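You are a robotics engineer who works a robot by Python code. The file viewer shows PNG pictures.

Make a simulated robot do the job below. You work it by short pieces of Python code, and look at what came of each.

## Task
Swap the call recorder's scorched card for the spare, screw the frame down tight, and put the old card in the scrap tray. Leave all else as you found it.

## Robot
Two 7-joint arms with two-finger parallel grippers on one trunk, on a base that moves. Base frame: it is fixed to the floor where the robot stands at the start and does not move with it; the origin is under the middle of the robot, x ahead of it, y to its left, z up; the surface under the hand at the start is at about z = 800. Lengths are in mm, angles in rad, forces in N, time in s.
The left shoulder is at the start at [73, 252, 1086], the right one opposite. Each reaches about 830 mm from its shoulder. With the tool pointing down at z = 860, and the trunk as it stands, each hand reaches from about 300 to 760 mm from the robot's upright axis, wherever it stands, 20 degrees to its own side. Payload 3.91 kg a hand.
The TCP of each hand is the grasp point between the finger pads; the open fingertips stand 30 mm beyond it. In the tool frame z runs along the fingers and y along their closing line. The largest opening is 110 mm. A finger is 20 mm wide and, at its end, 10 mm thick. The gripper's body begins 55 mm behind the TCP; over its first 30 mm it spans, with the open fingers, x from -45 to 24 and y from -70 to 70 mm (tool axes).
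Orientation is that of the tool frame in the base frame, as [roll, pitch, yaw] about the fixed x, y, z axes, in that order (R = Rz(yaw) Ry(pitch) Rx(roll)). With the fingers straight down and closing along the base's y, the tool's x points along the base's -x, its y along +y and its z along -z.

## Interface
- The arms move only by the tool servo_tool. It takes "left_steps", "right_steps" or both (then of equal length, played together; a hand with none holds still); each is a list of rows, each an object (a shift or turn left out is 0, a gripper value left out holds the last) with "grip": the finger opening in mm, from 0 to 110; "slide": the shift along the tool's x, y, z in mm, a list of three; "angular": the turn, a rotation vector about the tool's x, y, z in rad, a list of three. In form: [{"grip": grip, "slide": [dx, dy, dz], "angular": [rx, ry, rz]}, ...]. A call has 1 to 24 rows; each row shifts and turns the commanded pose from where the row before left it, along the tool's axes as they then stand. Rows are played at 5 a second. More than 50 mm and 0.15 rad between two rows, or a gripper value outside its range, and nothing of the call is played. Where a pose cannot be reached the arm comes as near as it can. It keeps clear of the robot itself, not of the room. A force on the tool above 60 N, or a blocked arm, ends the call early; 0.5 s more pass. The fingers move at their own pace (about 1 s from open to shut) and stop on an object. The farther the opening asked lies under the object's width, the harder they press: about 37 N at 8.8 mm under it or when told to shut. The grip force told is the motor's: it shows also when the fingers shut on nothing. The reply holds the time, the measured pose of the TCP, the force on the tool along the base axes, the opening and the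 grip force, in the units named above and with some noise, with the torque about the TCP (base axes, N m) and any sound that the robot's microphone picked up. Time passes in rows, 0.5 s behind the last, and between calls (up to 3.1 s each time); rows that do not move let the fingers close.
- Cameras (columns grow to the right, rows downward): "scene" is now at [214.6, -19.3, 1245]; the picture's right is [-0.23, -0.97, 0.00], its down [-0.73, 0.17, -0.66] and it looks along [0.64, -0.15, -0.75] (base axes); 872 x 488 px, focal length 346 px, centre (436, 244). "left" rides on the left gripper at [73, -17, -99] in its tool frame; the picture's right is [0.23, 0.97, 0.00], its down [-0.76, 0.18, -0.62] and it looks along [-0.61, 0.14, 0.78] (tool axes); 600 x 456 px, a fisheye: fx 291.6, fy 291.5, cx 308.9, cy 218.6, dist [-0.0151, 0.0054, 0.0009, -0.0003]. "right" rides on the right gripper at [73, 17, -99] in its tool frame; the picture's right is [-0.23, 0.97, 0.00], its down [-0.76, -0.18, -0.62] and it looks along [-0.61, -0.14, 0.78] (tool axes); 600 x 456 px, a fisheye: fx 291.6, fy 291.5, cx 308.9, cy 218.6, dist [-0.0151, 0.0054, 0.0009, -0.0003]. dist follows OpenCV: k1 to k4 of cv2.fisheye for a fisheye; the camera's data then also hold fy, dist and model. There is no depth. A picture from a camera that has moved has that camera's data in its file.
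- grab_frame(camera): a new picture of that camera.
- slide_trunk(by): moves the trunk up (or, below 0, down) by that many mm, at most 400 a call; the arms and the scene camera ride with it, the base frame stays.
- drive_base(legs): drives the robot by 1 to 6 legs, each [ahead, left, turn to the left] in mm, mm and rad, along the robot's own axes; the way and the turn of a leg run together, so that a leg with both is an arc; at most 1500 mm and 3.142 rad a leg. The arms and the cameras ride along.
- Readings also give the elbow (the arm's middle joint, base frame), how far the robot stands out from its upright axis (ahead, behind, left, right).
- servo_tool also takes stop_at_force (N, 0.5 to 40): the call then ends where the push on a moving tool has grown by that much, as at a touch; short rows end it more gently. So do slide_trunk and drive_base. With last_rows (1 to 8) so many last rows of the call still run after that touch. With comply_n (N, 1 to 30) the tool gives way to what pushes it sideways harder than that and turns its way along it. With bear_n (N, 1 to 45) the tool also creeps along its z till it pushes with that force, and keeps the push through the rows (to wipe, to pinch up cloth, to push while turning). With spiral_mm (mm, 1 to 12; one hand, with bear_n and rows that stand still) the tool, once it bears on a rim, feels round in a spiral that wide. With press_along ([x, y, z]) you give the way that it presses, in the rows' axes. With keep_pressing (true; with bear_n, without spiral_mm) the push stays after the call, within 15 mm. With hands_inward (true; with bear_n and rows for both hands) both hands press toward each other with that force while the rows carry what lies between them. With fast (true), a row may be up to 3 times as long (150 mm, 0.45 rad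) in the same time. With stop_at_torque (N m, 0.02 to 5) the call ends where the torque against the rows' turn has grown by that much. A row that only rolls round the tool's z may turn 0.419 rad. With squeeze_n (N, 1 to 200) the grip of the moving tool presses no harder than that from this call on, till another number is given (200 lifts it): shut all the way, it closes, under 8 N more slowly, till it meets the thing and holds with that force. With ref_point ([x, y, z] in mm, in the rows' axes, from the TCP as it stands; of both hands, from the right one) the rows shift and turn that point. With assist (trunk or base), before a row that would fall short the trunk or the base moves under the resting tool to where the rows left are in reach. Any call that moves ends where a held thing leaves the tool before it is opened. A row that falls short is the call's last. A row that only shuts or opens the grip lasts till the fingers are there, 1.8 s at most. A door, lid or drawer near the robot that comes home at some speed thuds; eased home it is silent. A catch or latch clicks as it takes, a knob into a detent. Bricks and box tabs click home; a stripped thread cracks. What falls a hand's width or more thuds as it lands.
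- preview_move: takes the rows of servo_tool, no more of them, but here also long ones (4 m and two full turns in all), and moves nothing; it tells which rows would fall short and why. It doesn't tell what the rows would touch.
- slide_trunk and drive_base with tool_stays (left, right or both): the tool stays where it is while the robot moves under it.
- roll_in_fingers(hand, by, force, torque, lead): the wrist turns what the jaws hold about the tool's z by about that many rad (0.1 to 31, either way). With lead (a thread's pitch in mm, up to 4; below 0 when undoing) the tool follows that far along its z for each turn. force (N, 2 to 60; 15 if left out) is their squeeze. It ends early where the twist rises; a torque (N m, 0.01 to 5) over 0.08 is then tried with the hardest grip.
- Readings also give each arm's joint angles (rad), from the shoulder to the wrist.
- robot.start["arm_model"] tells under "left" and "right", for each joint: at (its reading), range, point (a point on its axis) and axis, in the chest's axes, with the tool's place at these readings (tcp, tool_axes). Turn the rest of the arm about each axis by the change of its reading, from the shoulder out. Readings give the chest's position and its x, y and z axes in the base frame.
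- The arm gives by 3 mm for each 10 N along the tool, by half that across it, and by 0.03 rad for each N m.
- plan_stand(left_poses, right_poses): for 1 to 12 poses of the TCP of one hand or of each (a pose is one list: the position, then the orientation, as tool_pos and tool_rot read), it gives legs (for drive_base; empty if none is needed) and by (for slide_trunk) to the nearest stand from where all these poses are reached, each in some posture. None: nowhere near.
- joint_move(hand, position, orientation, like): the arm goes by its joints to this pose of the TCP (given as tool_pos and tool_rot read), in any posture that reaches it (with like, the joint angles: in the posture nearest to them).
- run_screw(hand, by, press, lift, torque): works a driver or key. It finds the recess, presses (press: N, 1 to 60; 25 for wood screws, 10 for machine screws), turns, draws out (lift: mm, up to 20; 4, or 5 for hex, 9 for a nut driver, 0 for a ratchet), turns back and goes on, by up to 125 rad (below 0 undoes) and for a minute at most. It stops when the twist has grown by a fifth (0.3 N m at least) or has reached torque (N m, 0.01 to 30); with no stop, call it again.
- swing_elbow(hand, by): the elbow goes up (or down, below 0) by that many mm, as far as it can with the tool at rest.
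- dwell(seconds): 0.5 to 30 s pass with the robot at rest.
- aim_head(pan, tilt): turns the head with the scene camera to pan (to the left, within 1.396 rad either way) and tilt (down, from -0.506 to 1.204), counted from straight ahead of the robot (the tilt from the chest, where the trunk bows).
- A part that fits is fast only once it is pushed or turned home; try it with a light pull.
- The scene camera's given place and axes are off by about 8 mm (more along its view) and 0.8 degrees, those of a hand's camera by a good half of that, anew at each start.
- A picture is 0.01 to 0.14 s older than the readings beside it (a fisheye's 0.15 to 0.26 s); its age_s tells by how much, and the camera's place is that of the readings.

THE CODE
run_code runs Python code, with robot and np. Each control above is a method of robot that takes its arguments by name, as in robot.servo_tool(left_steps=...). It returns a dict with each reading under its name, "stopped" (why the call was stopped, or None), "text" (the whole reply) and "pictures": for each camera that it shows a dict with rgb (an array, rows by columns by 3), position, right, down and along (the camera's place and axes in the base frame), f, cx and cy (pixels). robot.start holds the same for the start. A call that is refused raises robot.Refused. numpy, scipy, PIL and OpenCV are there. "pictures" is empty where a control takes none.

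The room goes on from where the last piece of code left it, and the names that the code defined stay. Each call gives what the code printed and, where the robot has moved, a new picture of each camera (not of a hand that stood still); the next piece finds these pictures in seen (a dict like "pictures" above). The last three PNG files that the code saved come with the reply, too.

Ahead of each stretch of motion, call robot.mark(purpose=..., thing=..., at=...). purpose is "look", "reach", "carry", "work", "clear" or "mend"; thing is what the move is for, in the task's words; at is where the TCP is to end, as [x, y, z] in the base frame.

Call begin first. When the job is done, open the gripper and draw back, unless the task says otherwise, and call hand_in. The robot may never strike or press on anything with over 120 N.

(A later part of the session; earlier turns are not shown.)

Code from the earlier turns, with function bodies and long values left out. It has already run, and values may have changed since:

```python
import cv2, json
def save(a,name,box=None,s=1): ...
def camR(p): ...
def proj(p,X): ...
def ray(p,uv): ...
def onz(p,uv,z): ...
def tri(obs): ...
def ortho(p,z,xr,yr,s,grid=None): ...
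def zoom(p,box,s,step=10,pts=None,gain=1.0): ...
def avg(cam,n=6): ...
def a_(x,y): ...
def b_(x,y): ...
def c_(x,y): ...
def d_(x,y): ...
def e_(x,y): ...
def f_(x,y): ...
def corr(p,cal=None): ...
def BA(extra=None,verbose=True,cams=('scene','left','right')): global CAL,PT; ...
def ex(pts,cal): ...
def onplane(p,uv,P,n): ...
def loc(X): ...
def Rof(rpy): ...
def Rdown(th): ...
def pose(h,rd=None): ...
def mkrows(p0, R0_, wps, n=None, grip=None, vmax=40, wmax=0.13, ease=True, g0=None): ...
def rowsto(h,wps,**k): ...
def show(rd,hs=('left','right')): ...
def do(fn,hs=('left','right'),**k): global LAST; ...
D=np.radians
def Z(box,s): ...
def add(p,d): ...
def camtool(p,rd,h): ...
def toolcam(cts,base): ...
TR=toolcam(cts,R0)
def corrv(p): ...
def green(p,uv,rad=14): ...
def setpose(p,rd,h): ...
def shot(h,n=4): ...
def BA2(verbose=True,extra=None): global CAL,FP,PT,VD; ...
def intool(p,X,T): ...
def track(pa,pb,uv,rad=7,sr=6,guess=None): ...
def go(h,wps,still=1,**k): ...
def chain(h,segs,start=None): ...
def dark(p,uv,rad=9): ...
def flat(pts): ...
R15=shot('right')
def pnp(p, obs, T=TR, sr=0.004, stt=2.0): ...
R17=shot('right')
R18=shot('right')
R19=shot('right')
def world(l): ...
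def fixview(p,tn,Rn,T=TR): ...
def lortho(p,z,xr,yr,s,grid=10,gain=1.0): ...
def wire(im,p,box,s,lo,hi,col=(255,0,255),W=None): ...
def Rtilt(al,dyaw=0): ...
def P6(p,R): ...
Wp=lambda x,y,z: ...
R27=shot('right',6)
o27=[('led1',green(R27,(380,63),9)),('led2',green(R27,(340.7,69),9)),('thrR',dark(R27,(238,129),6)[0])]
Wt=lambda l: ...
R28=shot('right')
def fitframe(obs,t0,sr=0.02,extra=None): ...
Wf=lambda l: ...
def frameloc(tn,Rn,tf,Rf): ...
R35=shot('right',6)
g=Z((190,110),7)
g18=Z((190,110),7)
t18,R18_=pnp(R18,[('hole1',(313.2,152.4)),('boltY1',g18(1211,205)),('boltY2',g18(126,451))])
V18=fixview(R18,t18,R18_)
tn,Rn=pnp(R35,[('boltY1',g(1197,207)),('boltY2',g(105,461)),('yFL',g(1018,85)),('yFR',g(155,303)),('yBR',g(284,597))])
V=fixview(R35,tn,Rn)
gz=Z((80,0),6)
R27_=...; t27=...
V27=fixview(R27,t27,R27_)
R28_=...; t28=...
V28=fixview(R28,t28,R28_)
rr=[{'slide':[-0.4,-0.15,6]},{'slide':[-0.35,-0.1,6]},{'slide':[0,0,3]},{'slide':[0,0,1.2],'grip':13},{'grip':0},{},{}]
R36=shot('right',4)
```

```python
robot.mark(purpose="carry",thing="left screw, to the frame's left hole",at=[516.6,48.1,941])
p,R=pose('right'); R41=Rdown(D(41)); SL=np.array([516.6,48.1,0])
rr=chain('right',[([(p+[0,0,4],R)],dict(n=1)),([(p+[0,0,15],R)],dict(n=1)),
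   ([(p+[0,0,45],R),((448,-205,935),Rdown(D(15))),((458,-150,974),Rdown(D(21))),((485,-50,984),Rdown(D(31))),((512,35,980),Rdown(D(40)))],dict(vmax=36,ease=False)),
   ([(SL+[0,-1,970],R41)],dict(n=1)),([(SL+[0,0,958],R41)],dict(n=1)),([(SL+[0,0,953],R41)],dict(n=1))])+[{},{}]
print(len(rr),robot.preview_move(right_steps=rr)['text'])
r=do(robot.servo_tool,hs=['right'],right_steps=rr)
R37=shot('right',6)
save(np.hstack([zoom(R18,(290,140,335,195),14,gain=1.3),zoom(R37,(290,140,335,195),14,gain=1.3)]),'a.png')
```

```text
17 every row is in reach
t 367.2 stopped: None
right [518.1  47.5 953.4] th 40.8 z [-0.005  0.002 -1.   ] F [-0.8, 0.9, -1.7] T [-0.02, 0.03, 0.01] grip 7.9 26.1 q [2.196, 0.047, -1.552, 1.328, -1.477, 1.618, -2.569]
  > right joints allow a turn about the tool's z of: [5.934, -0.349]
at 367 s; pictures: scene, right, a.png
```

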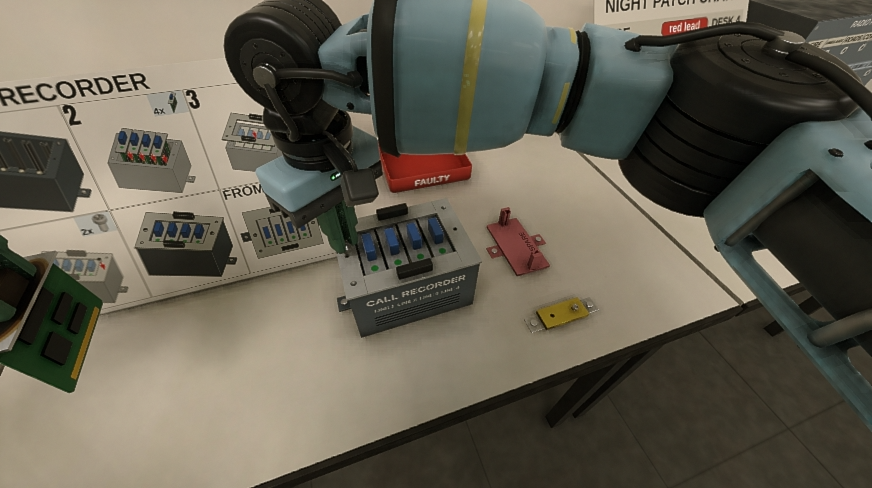

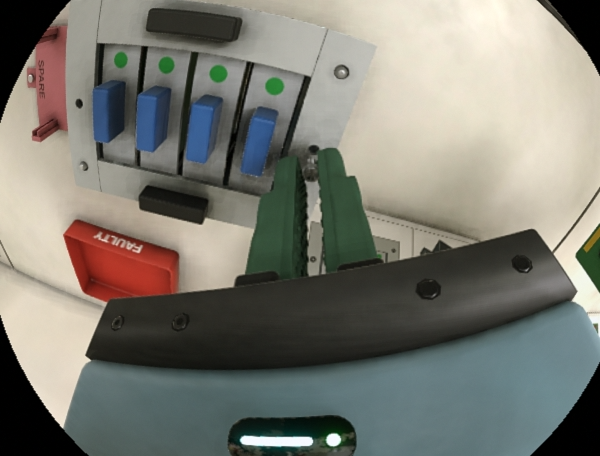

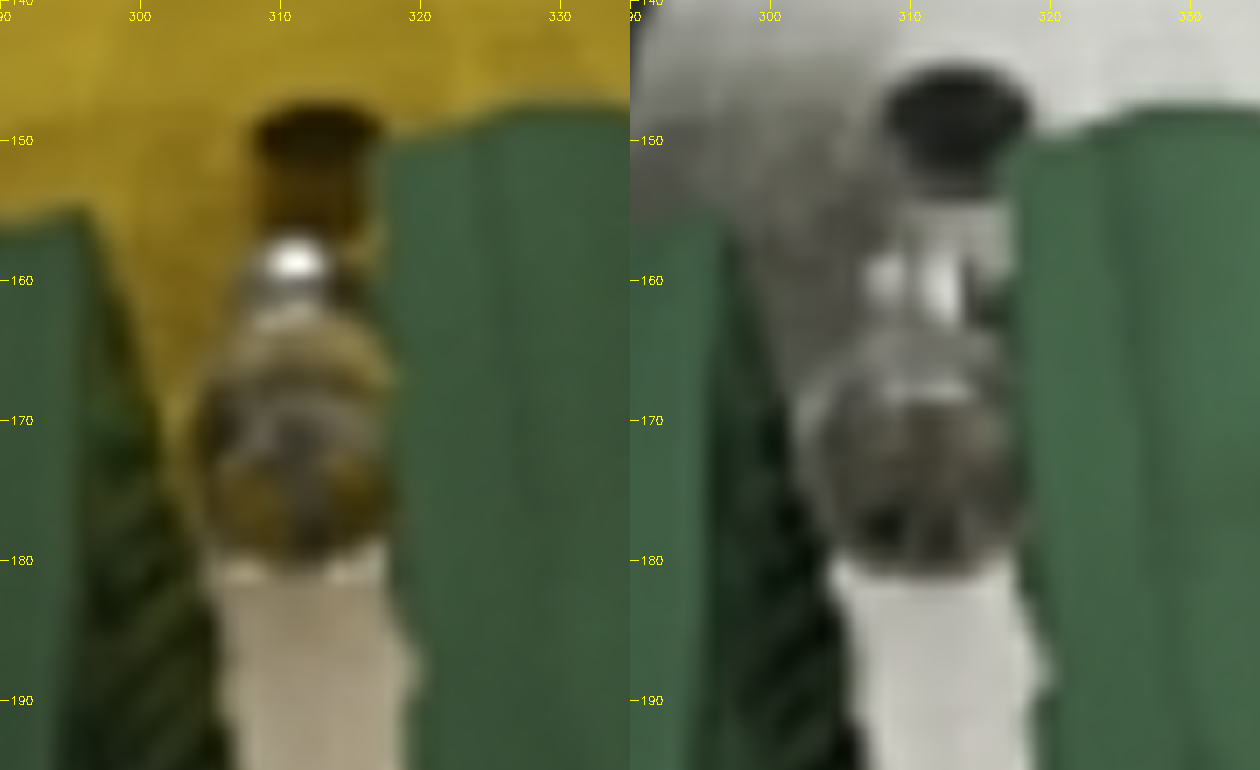

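```python
def leds(p,ks=('led1','led2','led3','led4')):
    c=corr(p); out=[]
    for k in ks:
        uv=proj(c,PT[k]); rad=int(round(4.5*291/np.linalg.norm(PT[k]-c['position'])+3.5))
        q=green(p,uv,rad); q=green(p,np.round(q),rad); out.append((k,q))
    return out
t17,R17_=pnp(R17,leds(R17,('led1','led2','led4')),sr=0.003); print('at removal',t17.round(2),(R17_.T@(np.array([*PT['scrL'][:2],903.5])-t17)).round(2))
tn,Rn=pnp(R37,leds(R37),sr=0.003); hv=Rn.T@(np.array([*PT['scrL'][:2],903.5])-tn); print('now',tn.round(2),hv.round(2),onz(corr(TR),(313.2,149.4),hv[2]).round(2),Rn[:,2].round(4))
```

```text
pnp shift [-0.74 -0.94  0.07] [ 0.3  0.3 -1.1] res [0.09 0.02 0.1 ]
at removal [515.76  47.26 942.77] [-1.02 -0.14 39.26]
pnp shift [0.25 0.08 0.16] [ 0.4  0.2 -1.9] res [0.14 0.04 0.05 0.12]
now [518.35  47.58 953.56] [ 1.07  1.25 50.07] [ 1.15  1.59 50.07] [-0.0052  0.0011 -1.    ]
at 367 s; pictures: none, as the robot has not moved
```

```python
rr=[{'slide':[0.8,0.9,3.5]},{'slide':[0.5,0.55,3]},{'slide':[0,0,2]}]+[{'slide':[0,0,1.2]}]*4+[{'slide':[0,0,0.8]}]*8
r=do(robot.servo_tool,hs=['right'],right_steps=rr,stop_at_force=3)
R38=shot('right',4)
tn,Rn=pnp(R38,leds(R38),sr=0.003); hv=Rn.T@(np.array([*PT['scrL'][:2],903.5])-tn); print('now',tn.round(2),hv.round(2))
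save(np.hstack([zoom(R37,(290,140,335,195),14,gain=1.3),zoom(R38,(290,140,335,195),14,gain=1.3)]),'a.png')
```

```text
t 370.2 stopped: stopped in row 13 (right hand): the force on the tool changed by as much as was asked; the commanded pose now lies on the row's line, as far along as the tool got
right [516.3  48.  936.7] th 40.8 z [-0.005  0.004 -1.   ] F [-0.3, -0.2, -0.1] T [0.03, 0.01, 0.02] grip 7.9 26.4 q [2.211, 0.052, -1.593, 1.347, -1.457, 1.578, -2.559]
  > right joints allow a turn about the tool's z of: [5.76, -0.349]
  > stopped in row 13 (right hand): the force on the tool changed by as much as was asked; the commanded pose now lies on the row's line, as far along as the tool got
pnp shift [-0.28 -0.5   1.36] [ 0.8  0.6 -2.2] res [0.14 0.06 0.04 0.16]
now [516.02  47.5  938.06] [-0.63 -0.22 34.56]
at 370 s; pictures: scene, right, a.png
```

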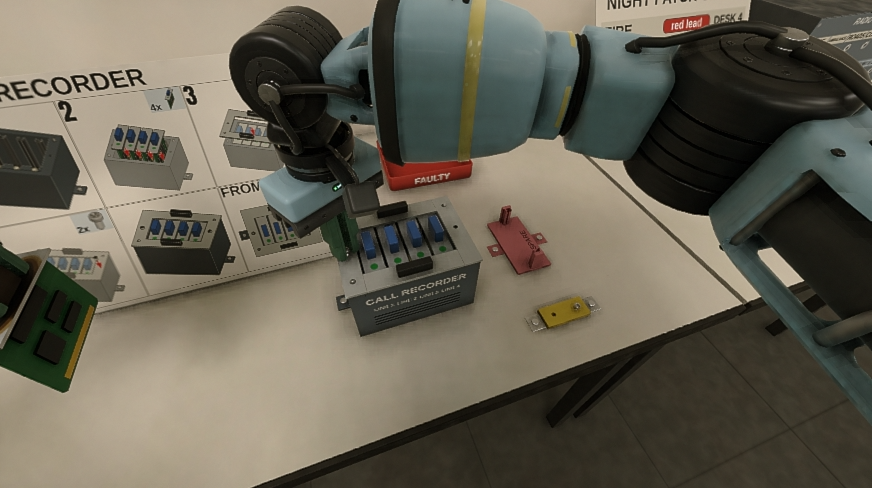

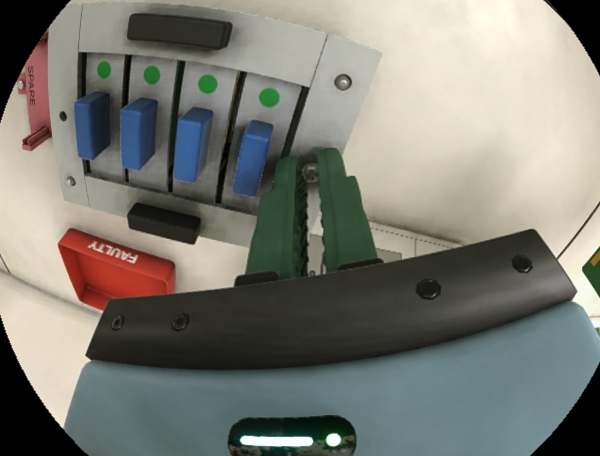

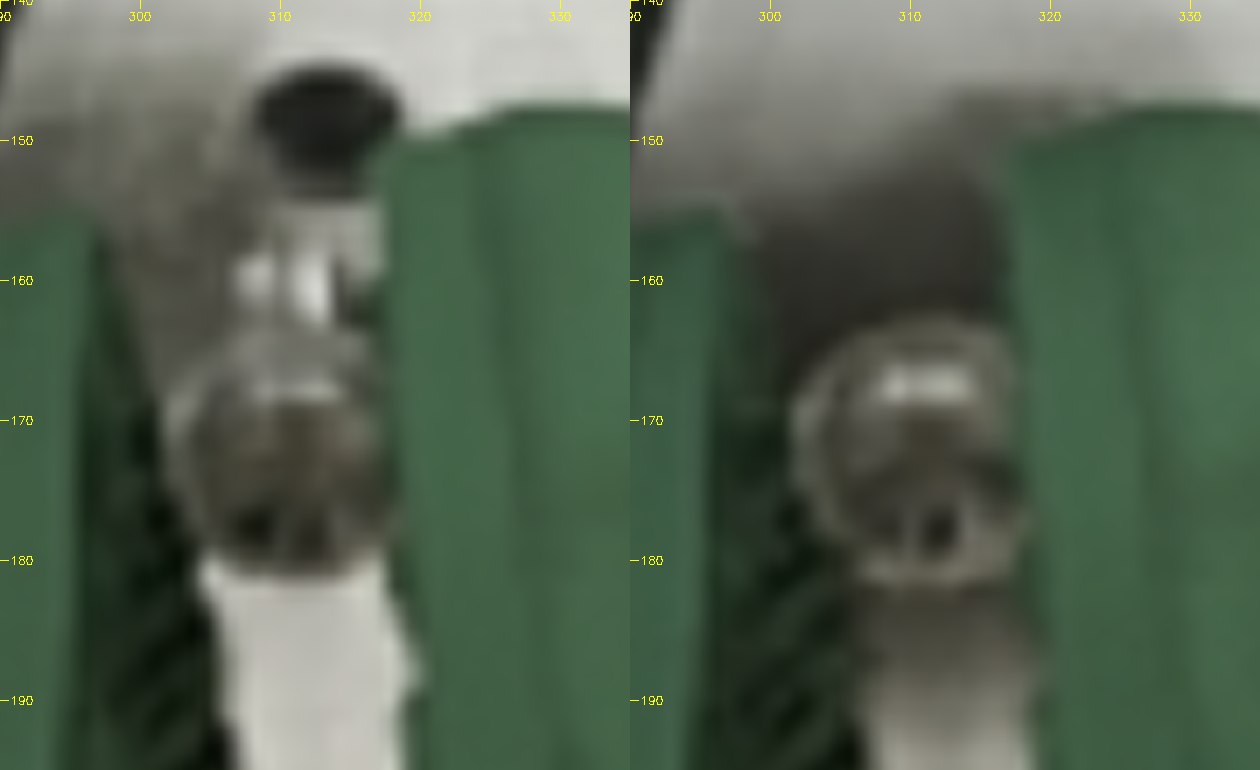

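```python
robot.mark(purpose="work",thing="left screw, screwed in",at=[516.6,48.1,935])
rr=[{'slide':[-0.3,-0.1,0.9]},{'angular':[0,0,0.2],'slide':[0,0,0.03]}]+[{'angular':[0,0,0.35],'slide':[0,0,0.045]}]*8+[{'angular':[0,0,0.14]},{},{}]
r=do(robot.servo_tool,hs=['right'],right_steps=rr,stop_at_torque=0.15)
R39=shot('right',4)
save(zoom(R39,(180,60,480,280),5,gain=1.2,pts=[proj(corr(R39),PT[k]) for k in PT]),'a.png')
```

```text
t 372.9 stopped: None
right [516.4  49.2 935.6] th -139.3 z [ 0.006 -0.001 -1.   ] F [2.1, 0.2, 2.8] T [-0.03, -0.04, -0.02] grip 7.9 25.9 q [2.306, 0.044, -1.724, 1.353, -1.347, 1.475, 0.574]
  > right joints allow a turn about the tool's z of: [2.618, -3.491]
at 373 s; pictures: scene, right, a.png
```

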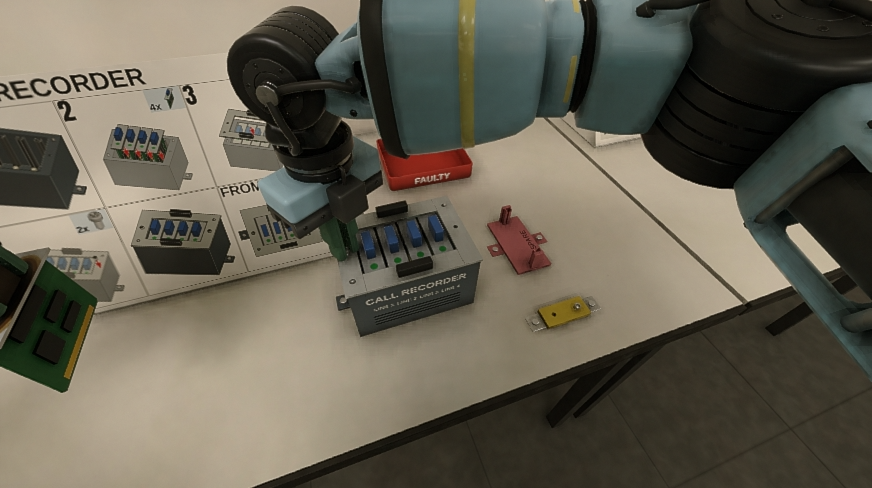

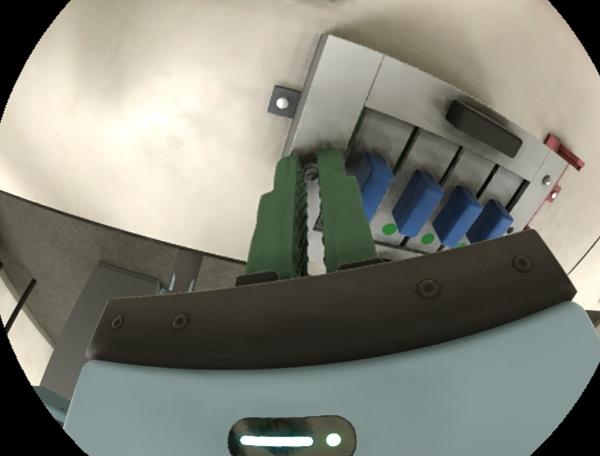

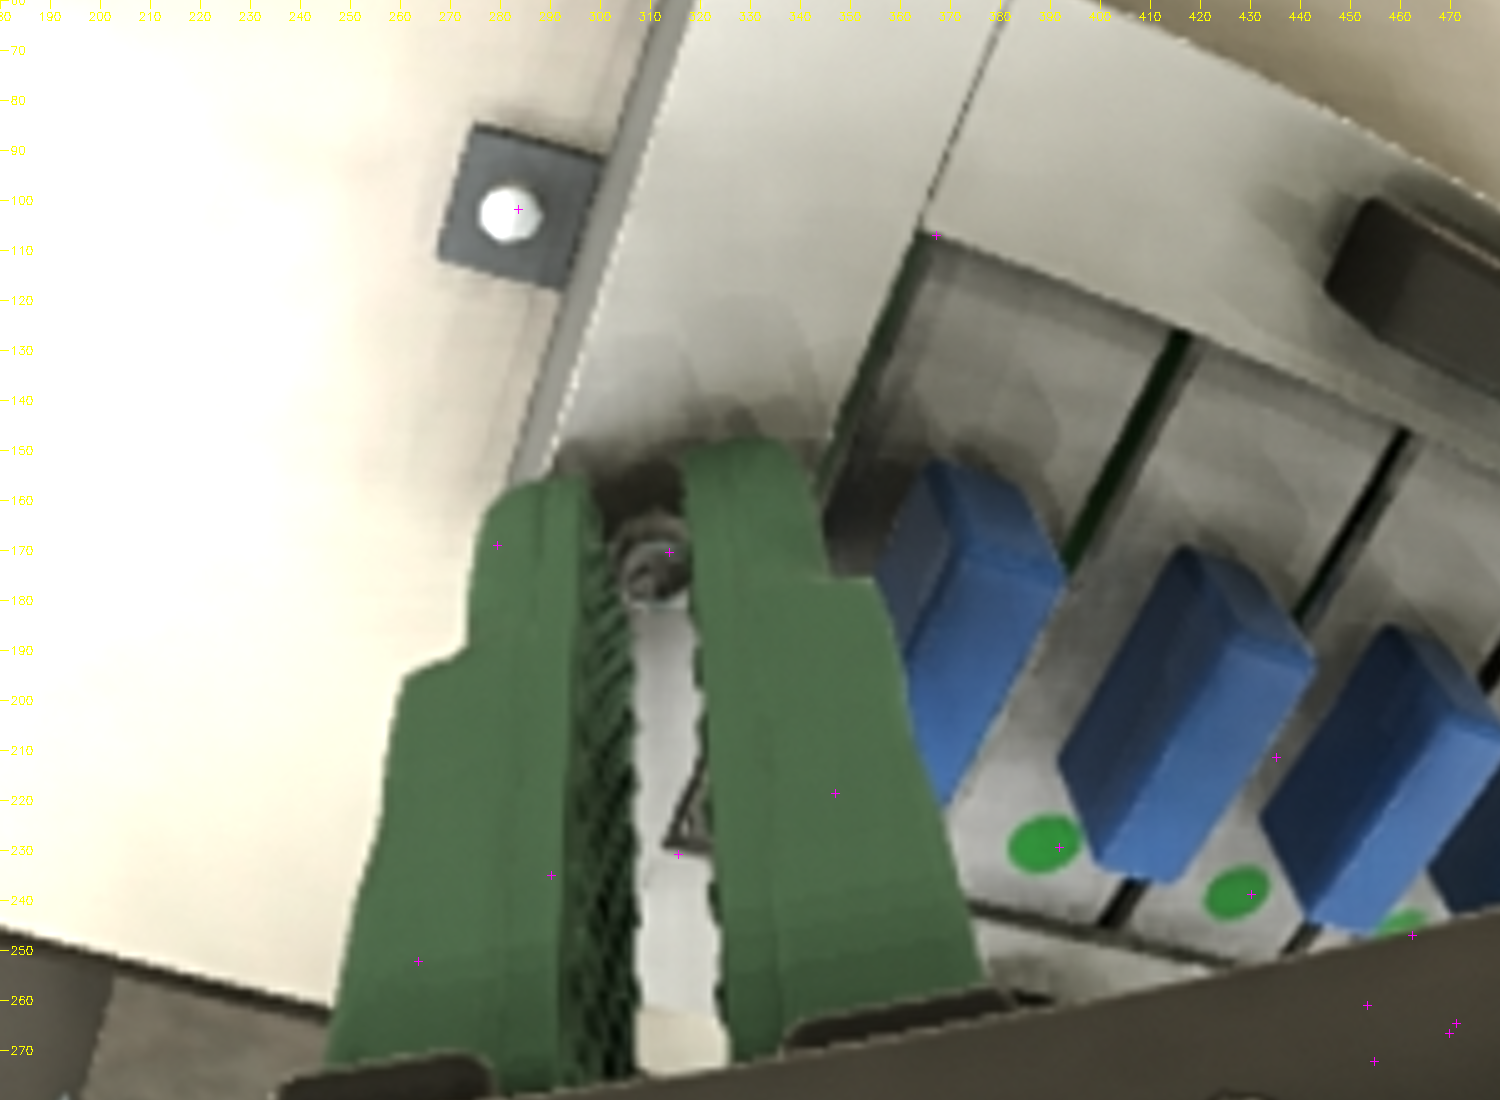

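```python
r=do(robot.roll_in_fingers,hs=['right'],hand='right',by=31,force=25,lead=0.3)
R40=shot('right',4)
save(zoom(R40,(280,135,345,200),14,gain=1.3),'a.png')
```

```text
t 437.1 stopped: None
right [515.8  47.4 935. ] th 89.9 z [-0.003  0.002 -1.   ] F [-0.2, -0.2, -0.2] T [0.01, 0.03, -0.01] grip 15.1 0.0 q [2.098, 0.047, -1.445, 1.353, -1.602, 1.689, 2.873]
  > fingers rolled: 21.118
  > strokes: 8
at 437 s; pictures: scene, right, a.png
```

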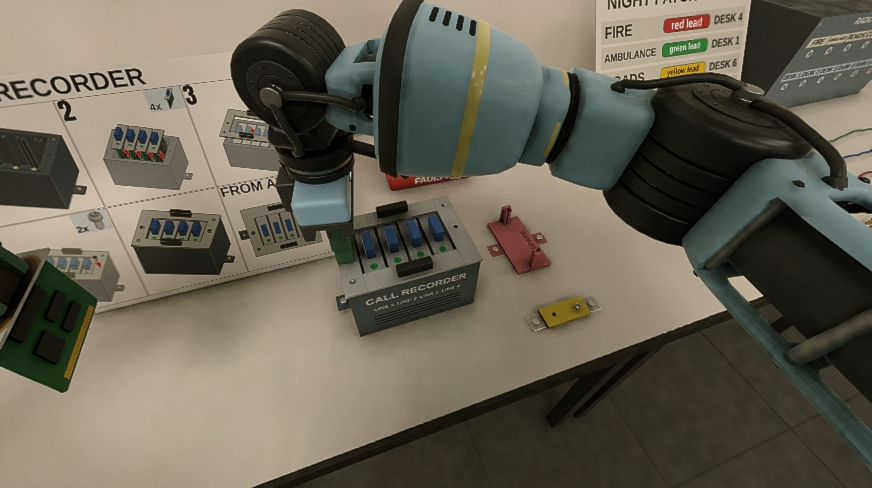

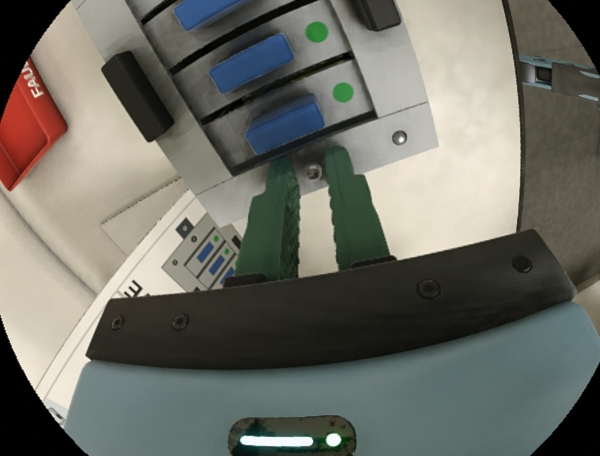

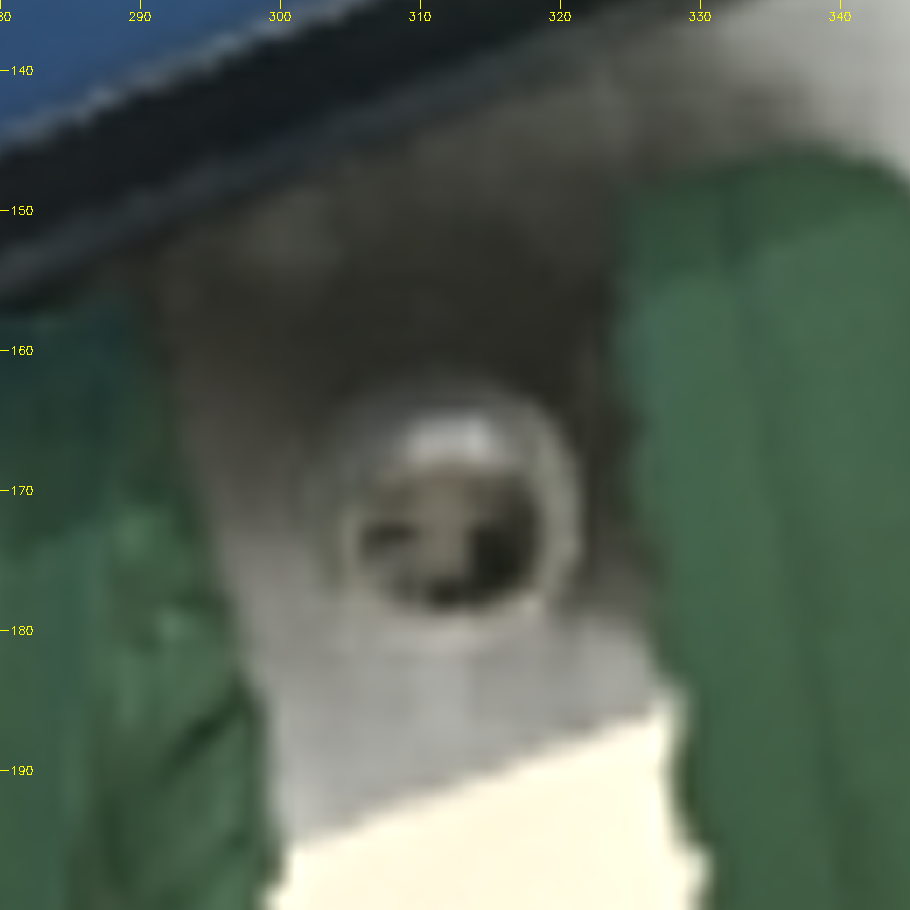

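```python
tn,Rn=pnp(R40,leds(R40,('led1','led2')),sr=0.003); hv=Rn.T@(np.array([*PT['scrL'][:2],903.5])-tn); print('now',tn.round(2),hv.round(2))
r=do(robot.roll_in_fingers,hs=['right'],hand='right',by=14,force=25,lead=0.2)
R41_=shot('right',4)
save(zoom(R41_,(280,135,345,200),14,gain=1.3),'a.png')
```

```text
pnp shift [ 0.94 -0.01 -0.01] [ 0.1 -0.  -0.8] res [0.14 0.15]
now [516.74  47.39 934.99] [-0.42  0.19 31.5 ]
t 477.4 stopped: it turns too hard, or the strokes slip, at about 0.14 N m
right [515.8  47.8 934.5] th 173.1 z [ 0.001  0.003 -1.   ] F [-0.3, 0.4, 0.6] T [0.01, 0.0, 0.04] grip 15.8 0.1 q [2.08, 0.047, -1.422, 1.354, -1.627, 1.705, 1.422]
  > fingers rolled: 7.278
  > strokes: 5
  > stopped: it turns too hard, or the strokes slip, at about 0.14 N m
at 477 s; pictures: scene, right, a.png
```

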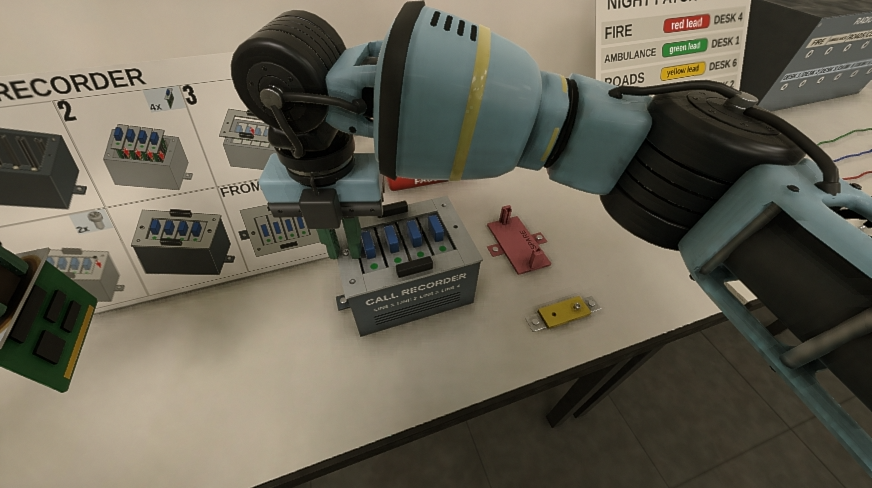

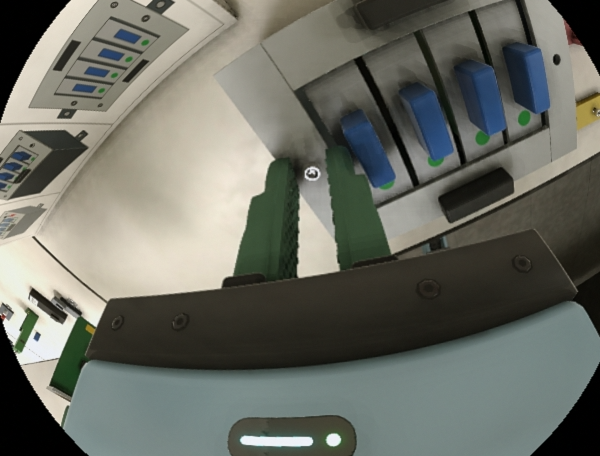

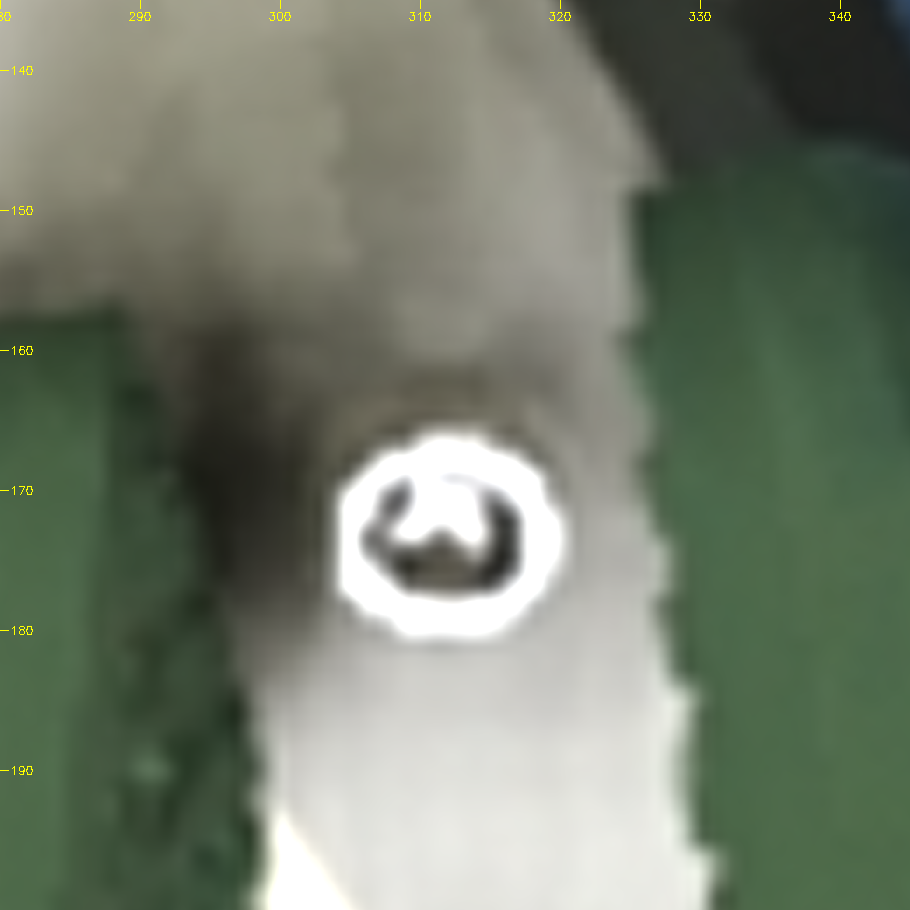

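```python
r=do(robot.servo_tool,hs=['right'],right_steps=[{'slide':[0,0.2,-0.2],'grip':0},{},{'angular':[0,0,0.05]},{'angular':[0,0,0.05]},{'angular':[0,0,0.05]},{},{}],squeeze_n=200)
Ra=shot('right',4)
r=do(robot.servo_tool,hs=['right'],right_steps=[{'angular':[0,0,0.07]}]*4+[{},{}],stop_at_torque=0.5)
Rb_=shot('right',4)
save(np.hstack([zoom(Ra,(290,150,335,195),16,gain=1.0),zoom(Rb_,(290,150,335,195),16,gain=1.0)]),'a.png')
```

```text
t 479.2 stopped: None
right [515.8  47.5 934.5] th 164.5 z [ 0.001  0.002 -1.   ] F [0.5, 0.7, -0.3] T [0.02, 0.01, 0.03] grip 7.7 37.1 q [2.079, 0.047, -1.421, 1.356, -1.63, 1.707, 1.573]
  > right joints allow a turn about the tool's z of: [1.396, -4.538]
t 480.5 stopped: None
right [515.7  47.5 934.5] th 148.7 z [ 0.007  0.001 -1.   ] F [2.8, 0.3, -0.1] T [-0.05, -0.06, -0.01] grip 7.8 36.6 q [2.077, 0.047, -1.415, 1.361, -1.637, 1.71, 1.852]
  > right joints allow a turn about the tool's z of: [1.222, -4.712]
at 481 s; pictures: scene, right, a.png
```

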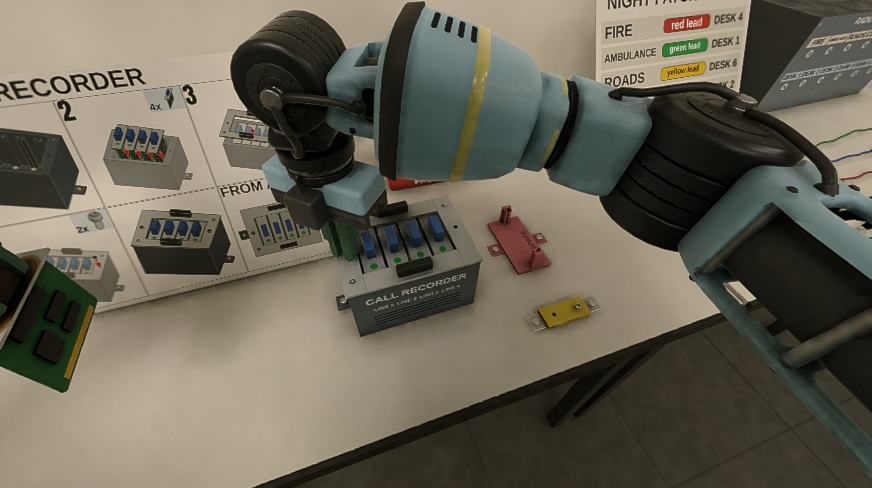

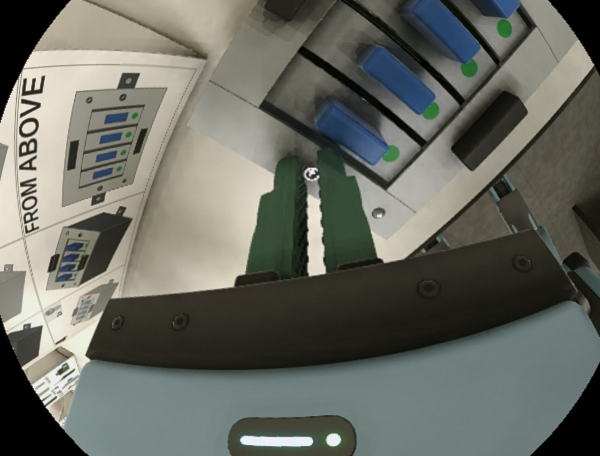

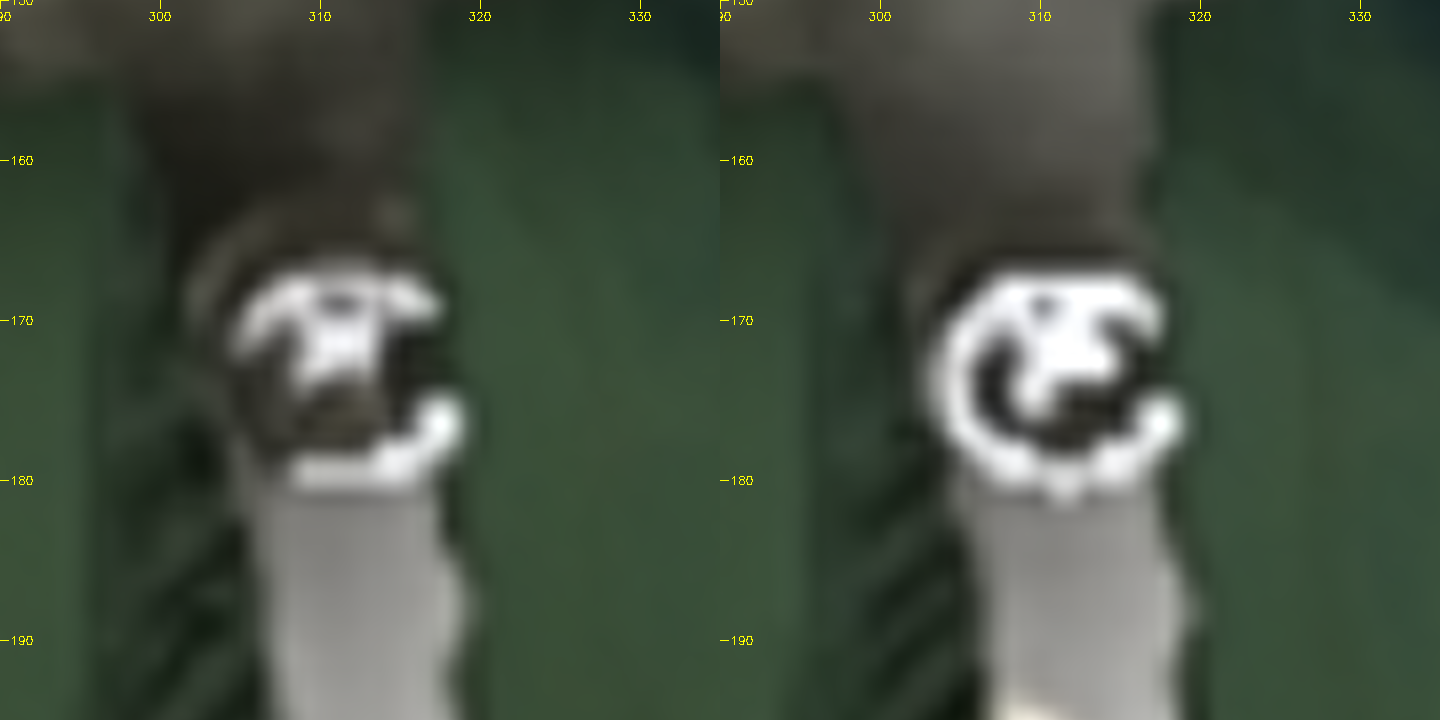

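```python
r=do(robot.roll_in_fingers,hs=['right'],hand='right',by=1.0,force=40,torque=0.45,lead=0.1)
Rc=shot('right',4)
save(np.hstack([zoom(Rb_,(290,150,335,195),16,gain=1.0),zoom(Rc,(290,150,335,195),16,gain=1.0)]),'a.png')
```

```text
t 491.6 stopped: None
right [515.9  47.6 934.5] th 152.5 z [ 0.002  0.002 -1.   ] F [0.2, 0.2, 0.4] T [0.02, -0.01, 0.03] grip 15.4 0.0 q [2.075, 0.045, -1.415, 1.358, -1.637, 1.712, 1.782]
  > fingers rolled: 0.995
  > strokes: 2
at 492 s; pictures: scene, right, a.png
```

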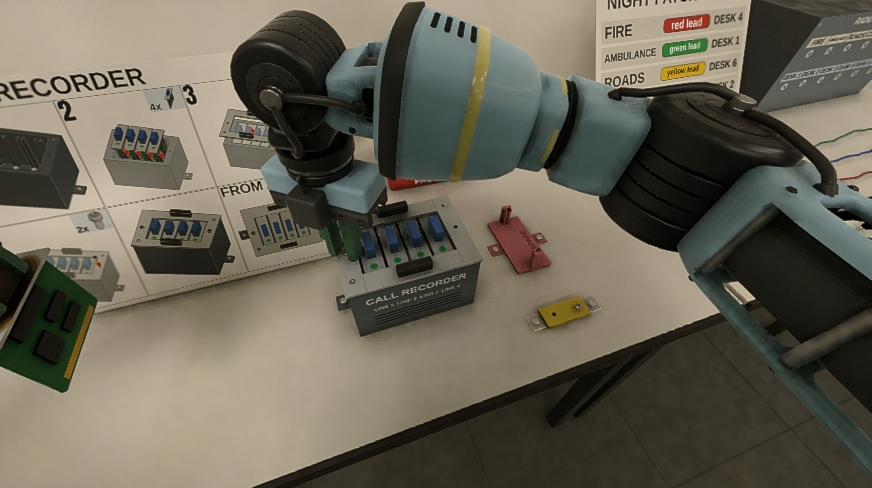

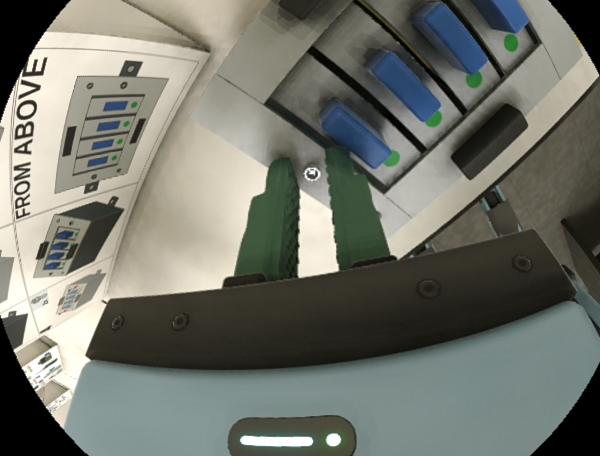

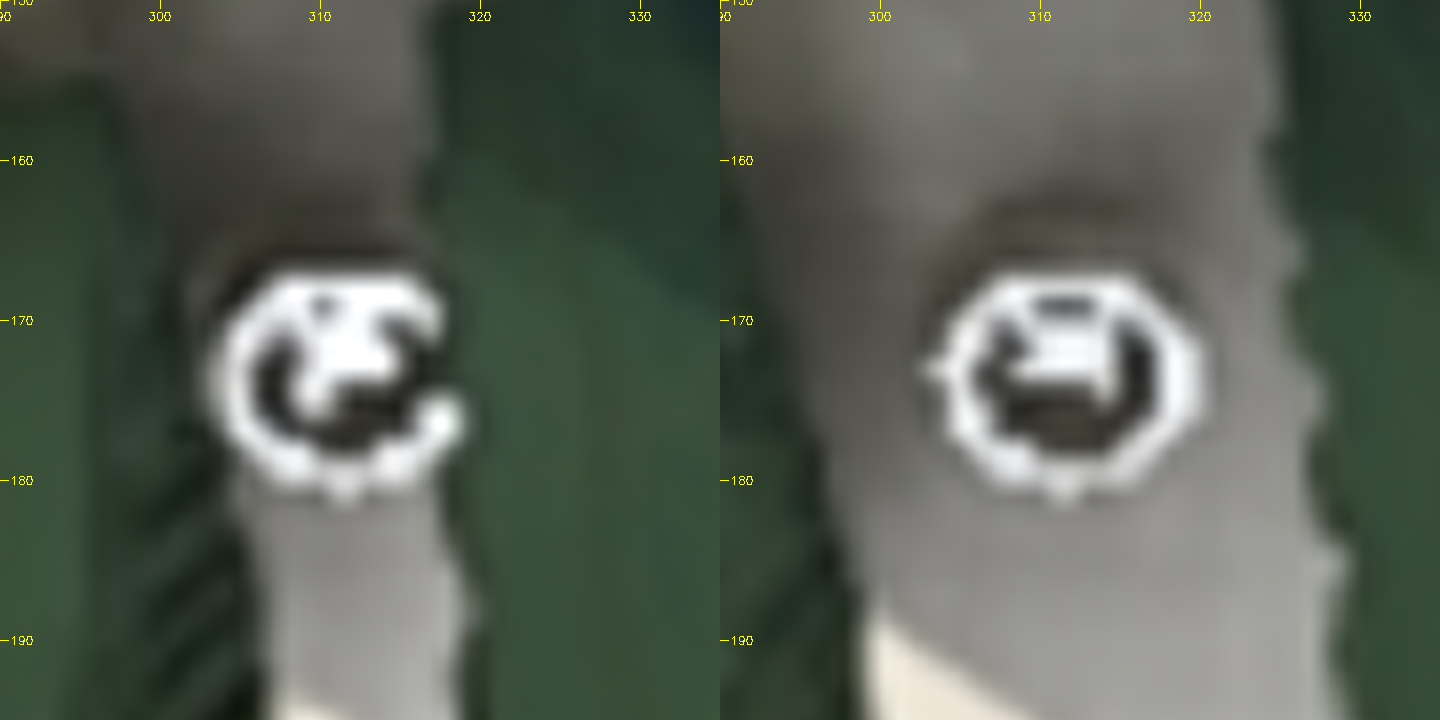

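```python
r=do(robot.roll_in_fingers,hs=['right'],hand='right',by=1.0,force=40,torque=0.25,lead=0.1)
Rd=shot('right',4)
save(np.hstack([zoom(Rc,(290,150,335,195),16,gain=1.0),zoom(Rd,(290,150,335,195),16,gain=1.0)]),'a.png')
```

```text
t 504.1 stopped: None
right [515.9  48.3 934.8] th 156.2 z [ 0.009  0.005 -1.   ] F [0.0, 0.2, 0.5] T [0.03, 0.01, -0.02] grip 14.4 0.1 q [2.075, 0.049, -1.414, 1.367, -1.641, 1.709, 1.724]
  > fingers rolled: 0.995
  > strokes: 2
at 504 s; pictures: scene, right, a.png
```

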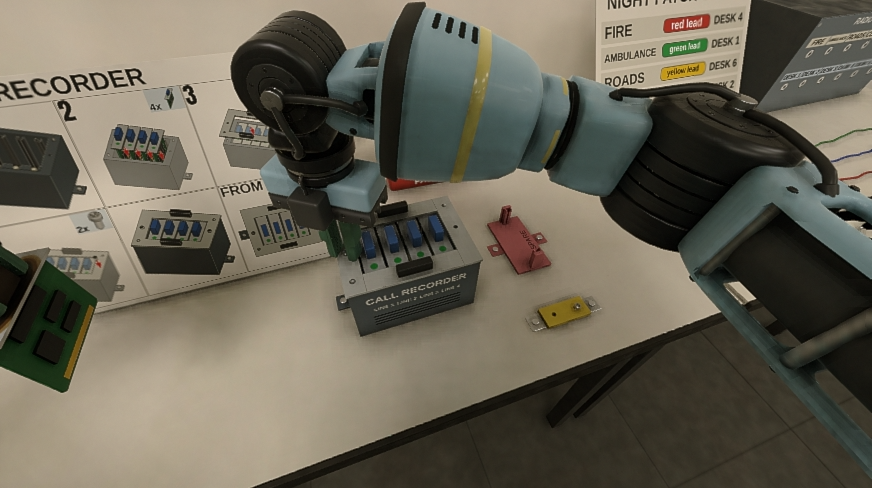

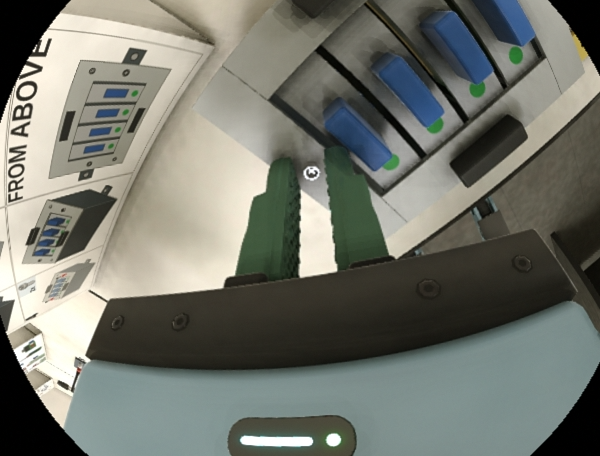

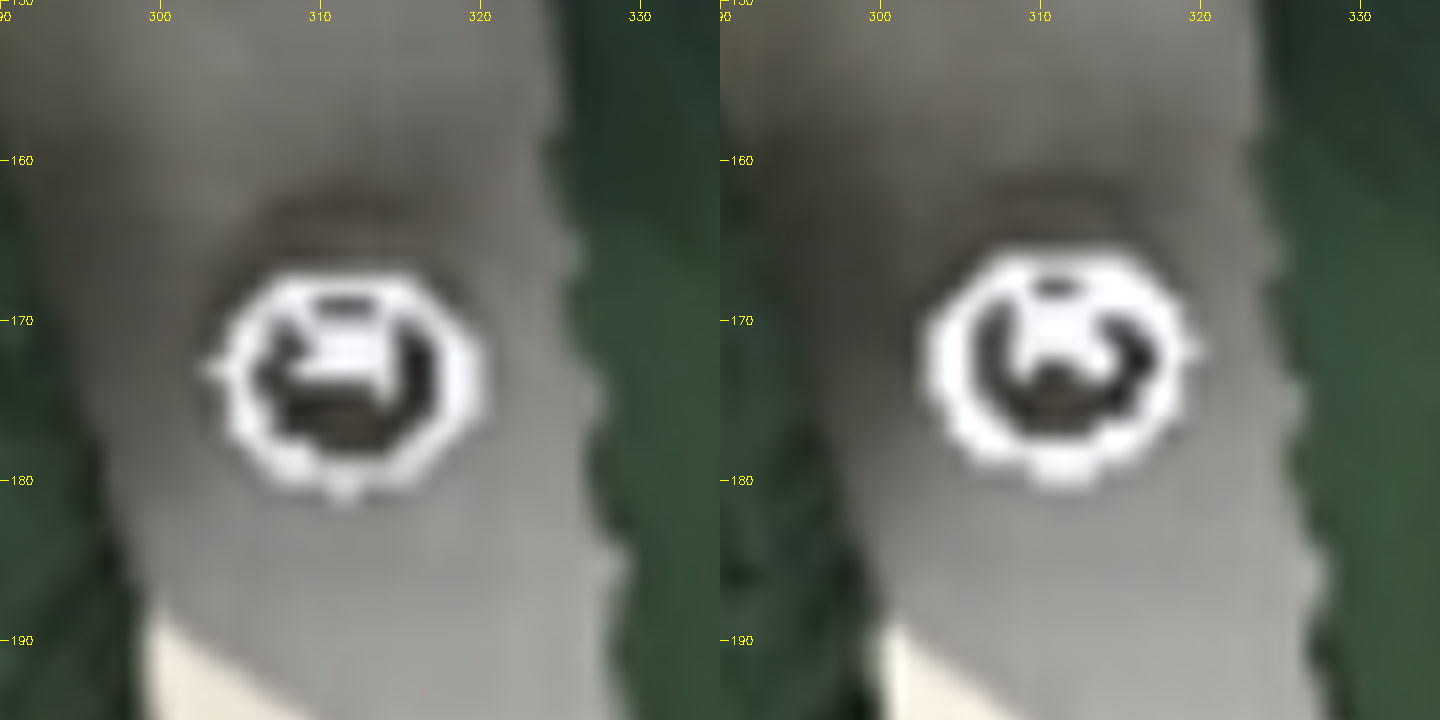

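```python
def circ(im,p,box,s,c,r_,col=(255,0,255)):
    a=np.linspace(0,2*np.pi,49); uv=(proj(p,np.array(c)+np.stack([r_*np.cos(a),r_*np.sin(a),0*a],-1))-box[:2])*s
    cv2.polylines(im,[np.round(uv*16).astype(np.int32)],False,col,1,cv2.LINE_AA,4)
for nm,p in (('Rd',Rd),('R15',R15)):
    save(zoom(p,(170,20,560,280),3.8,pts=[proj(corr(p),PT[k]) for k in PT]),nm+'.png')
```

```text
at 504 s; pictures: Rd.png, R15.png
```

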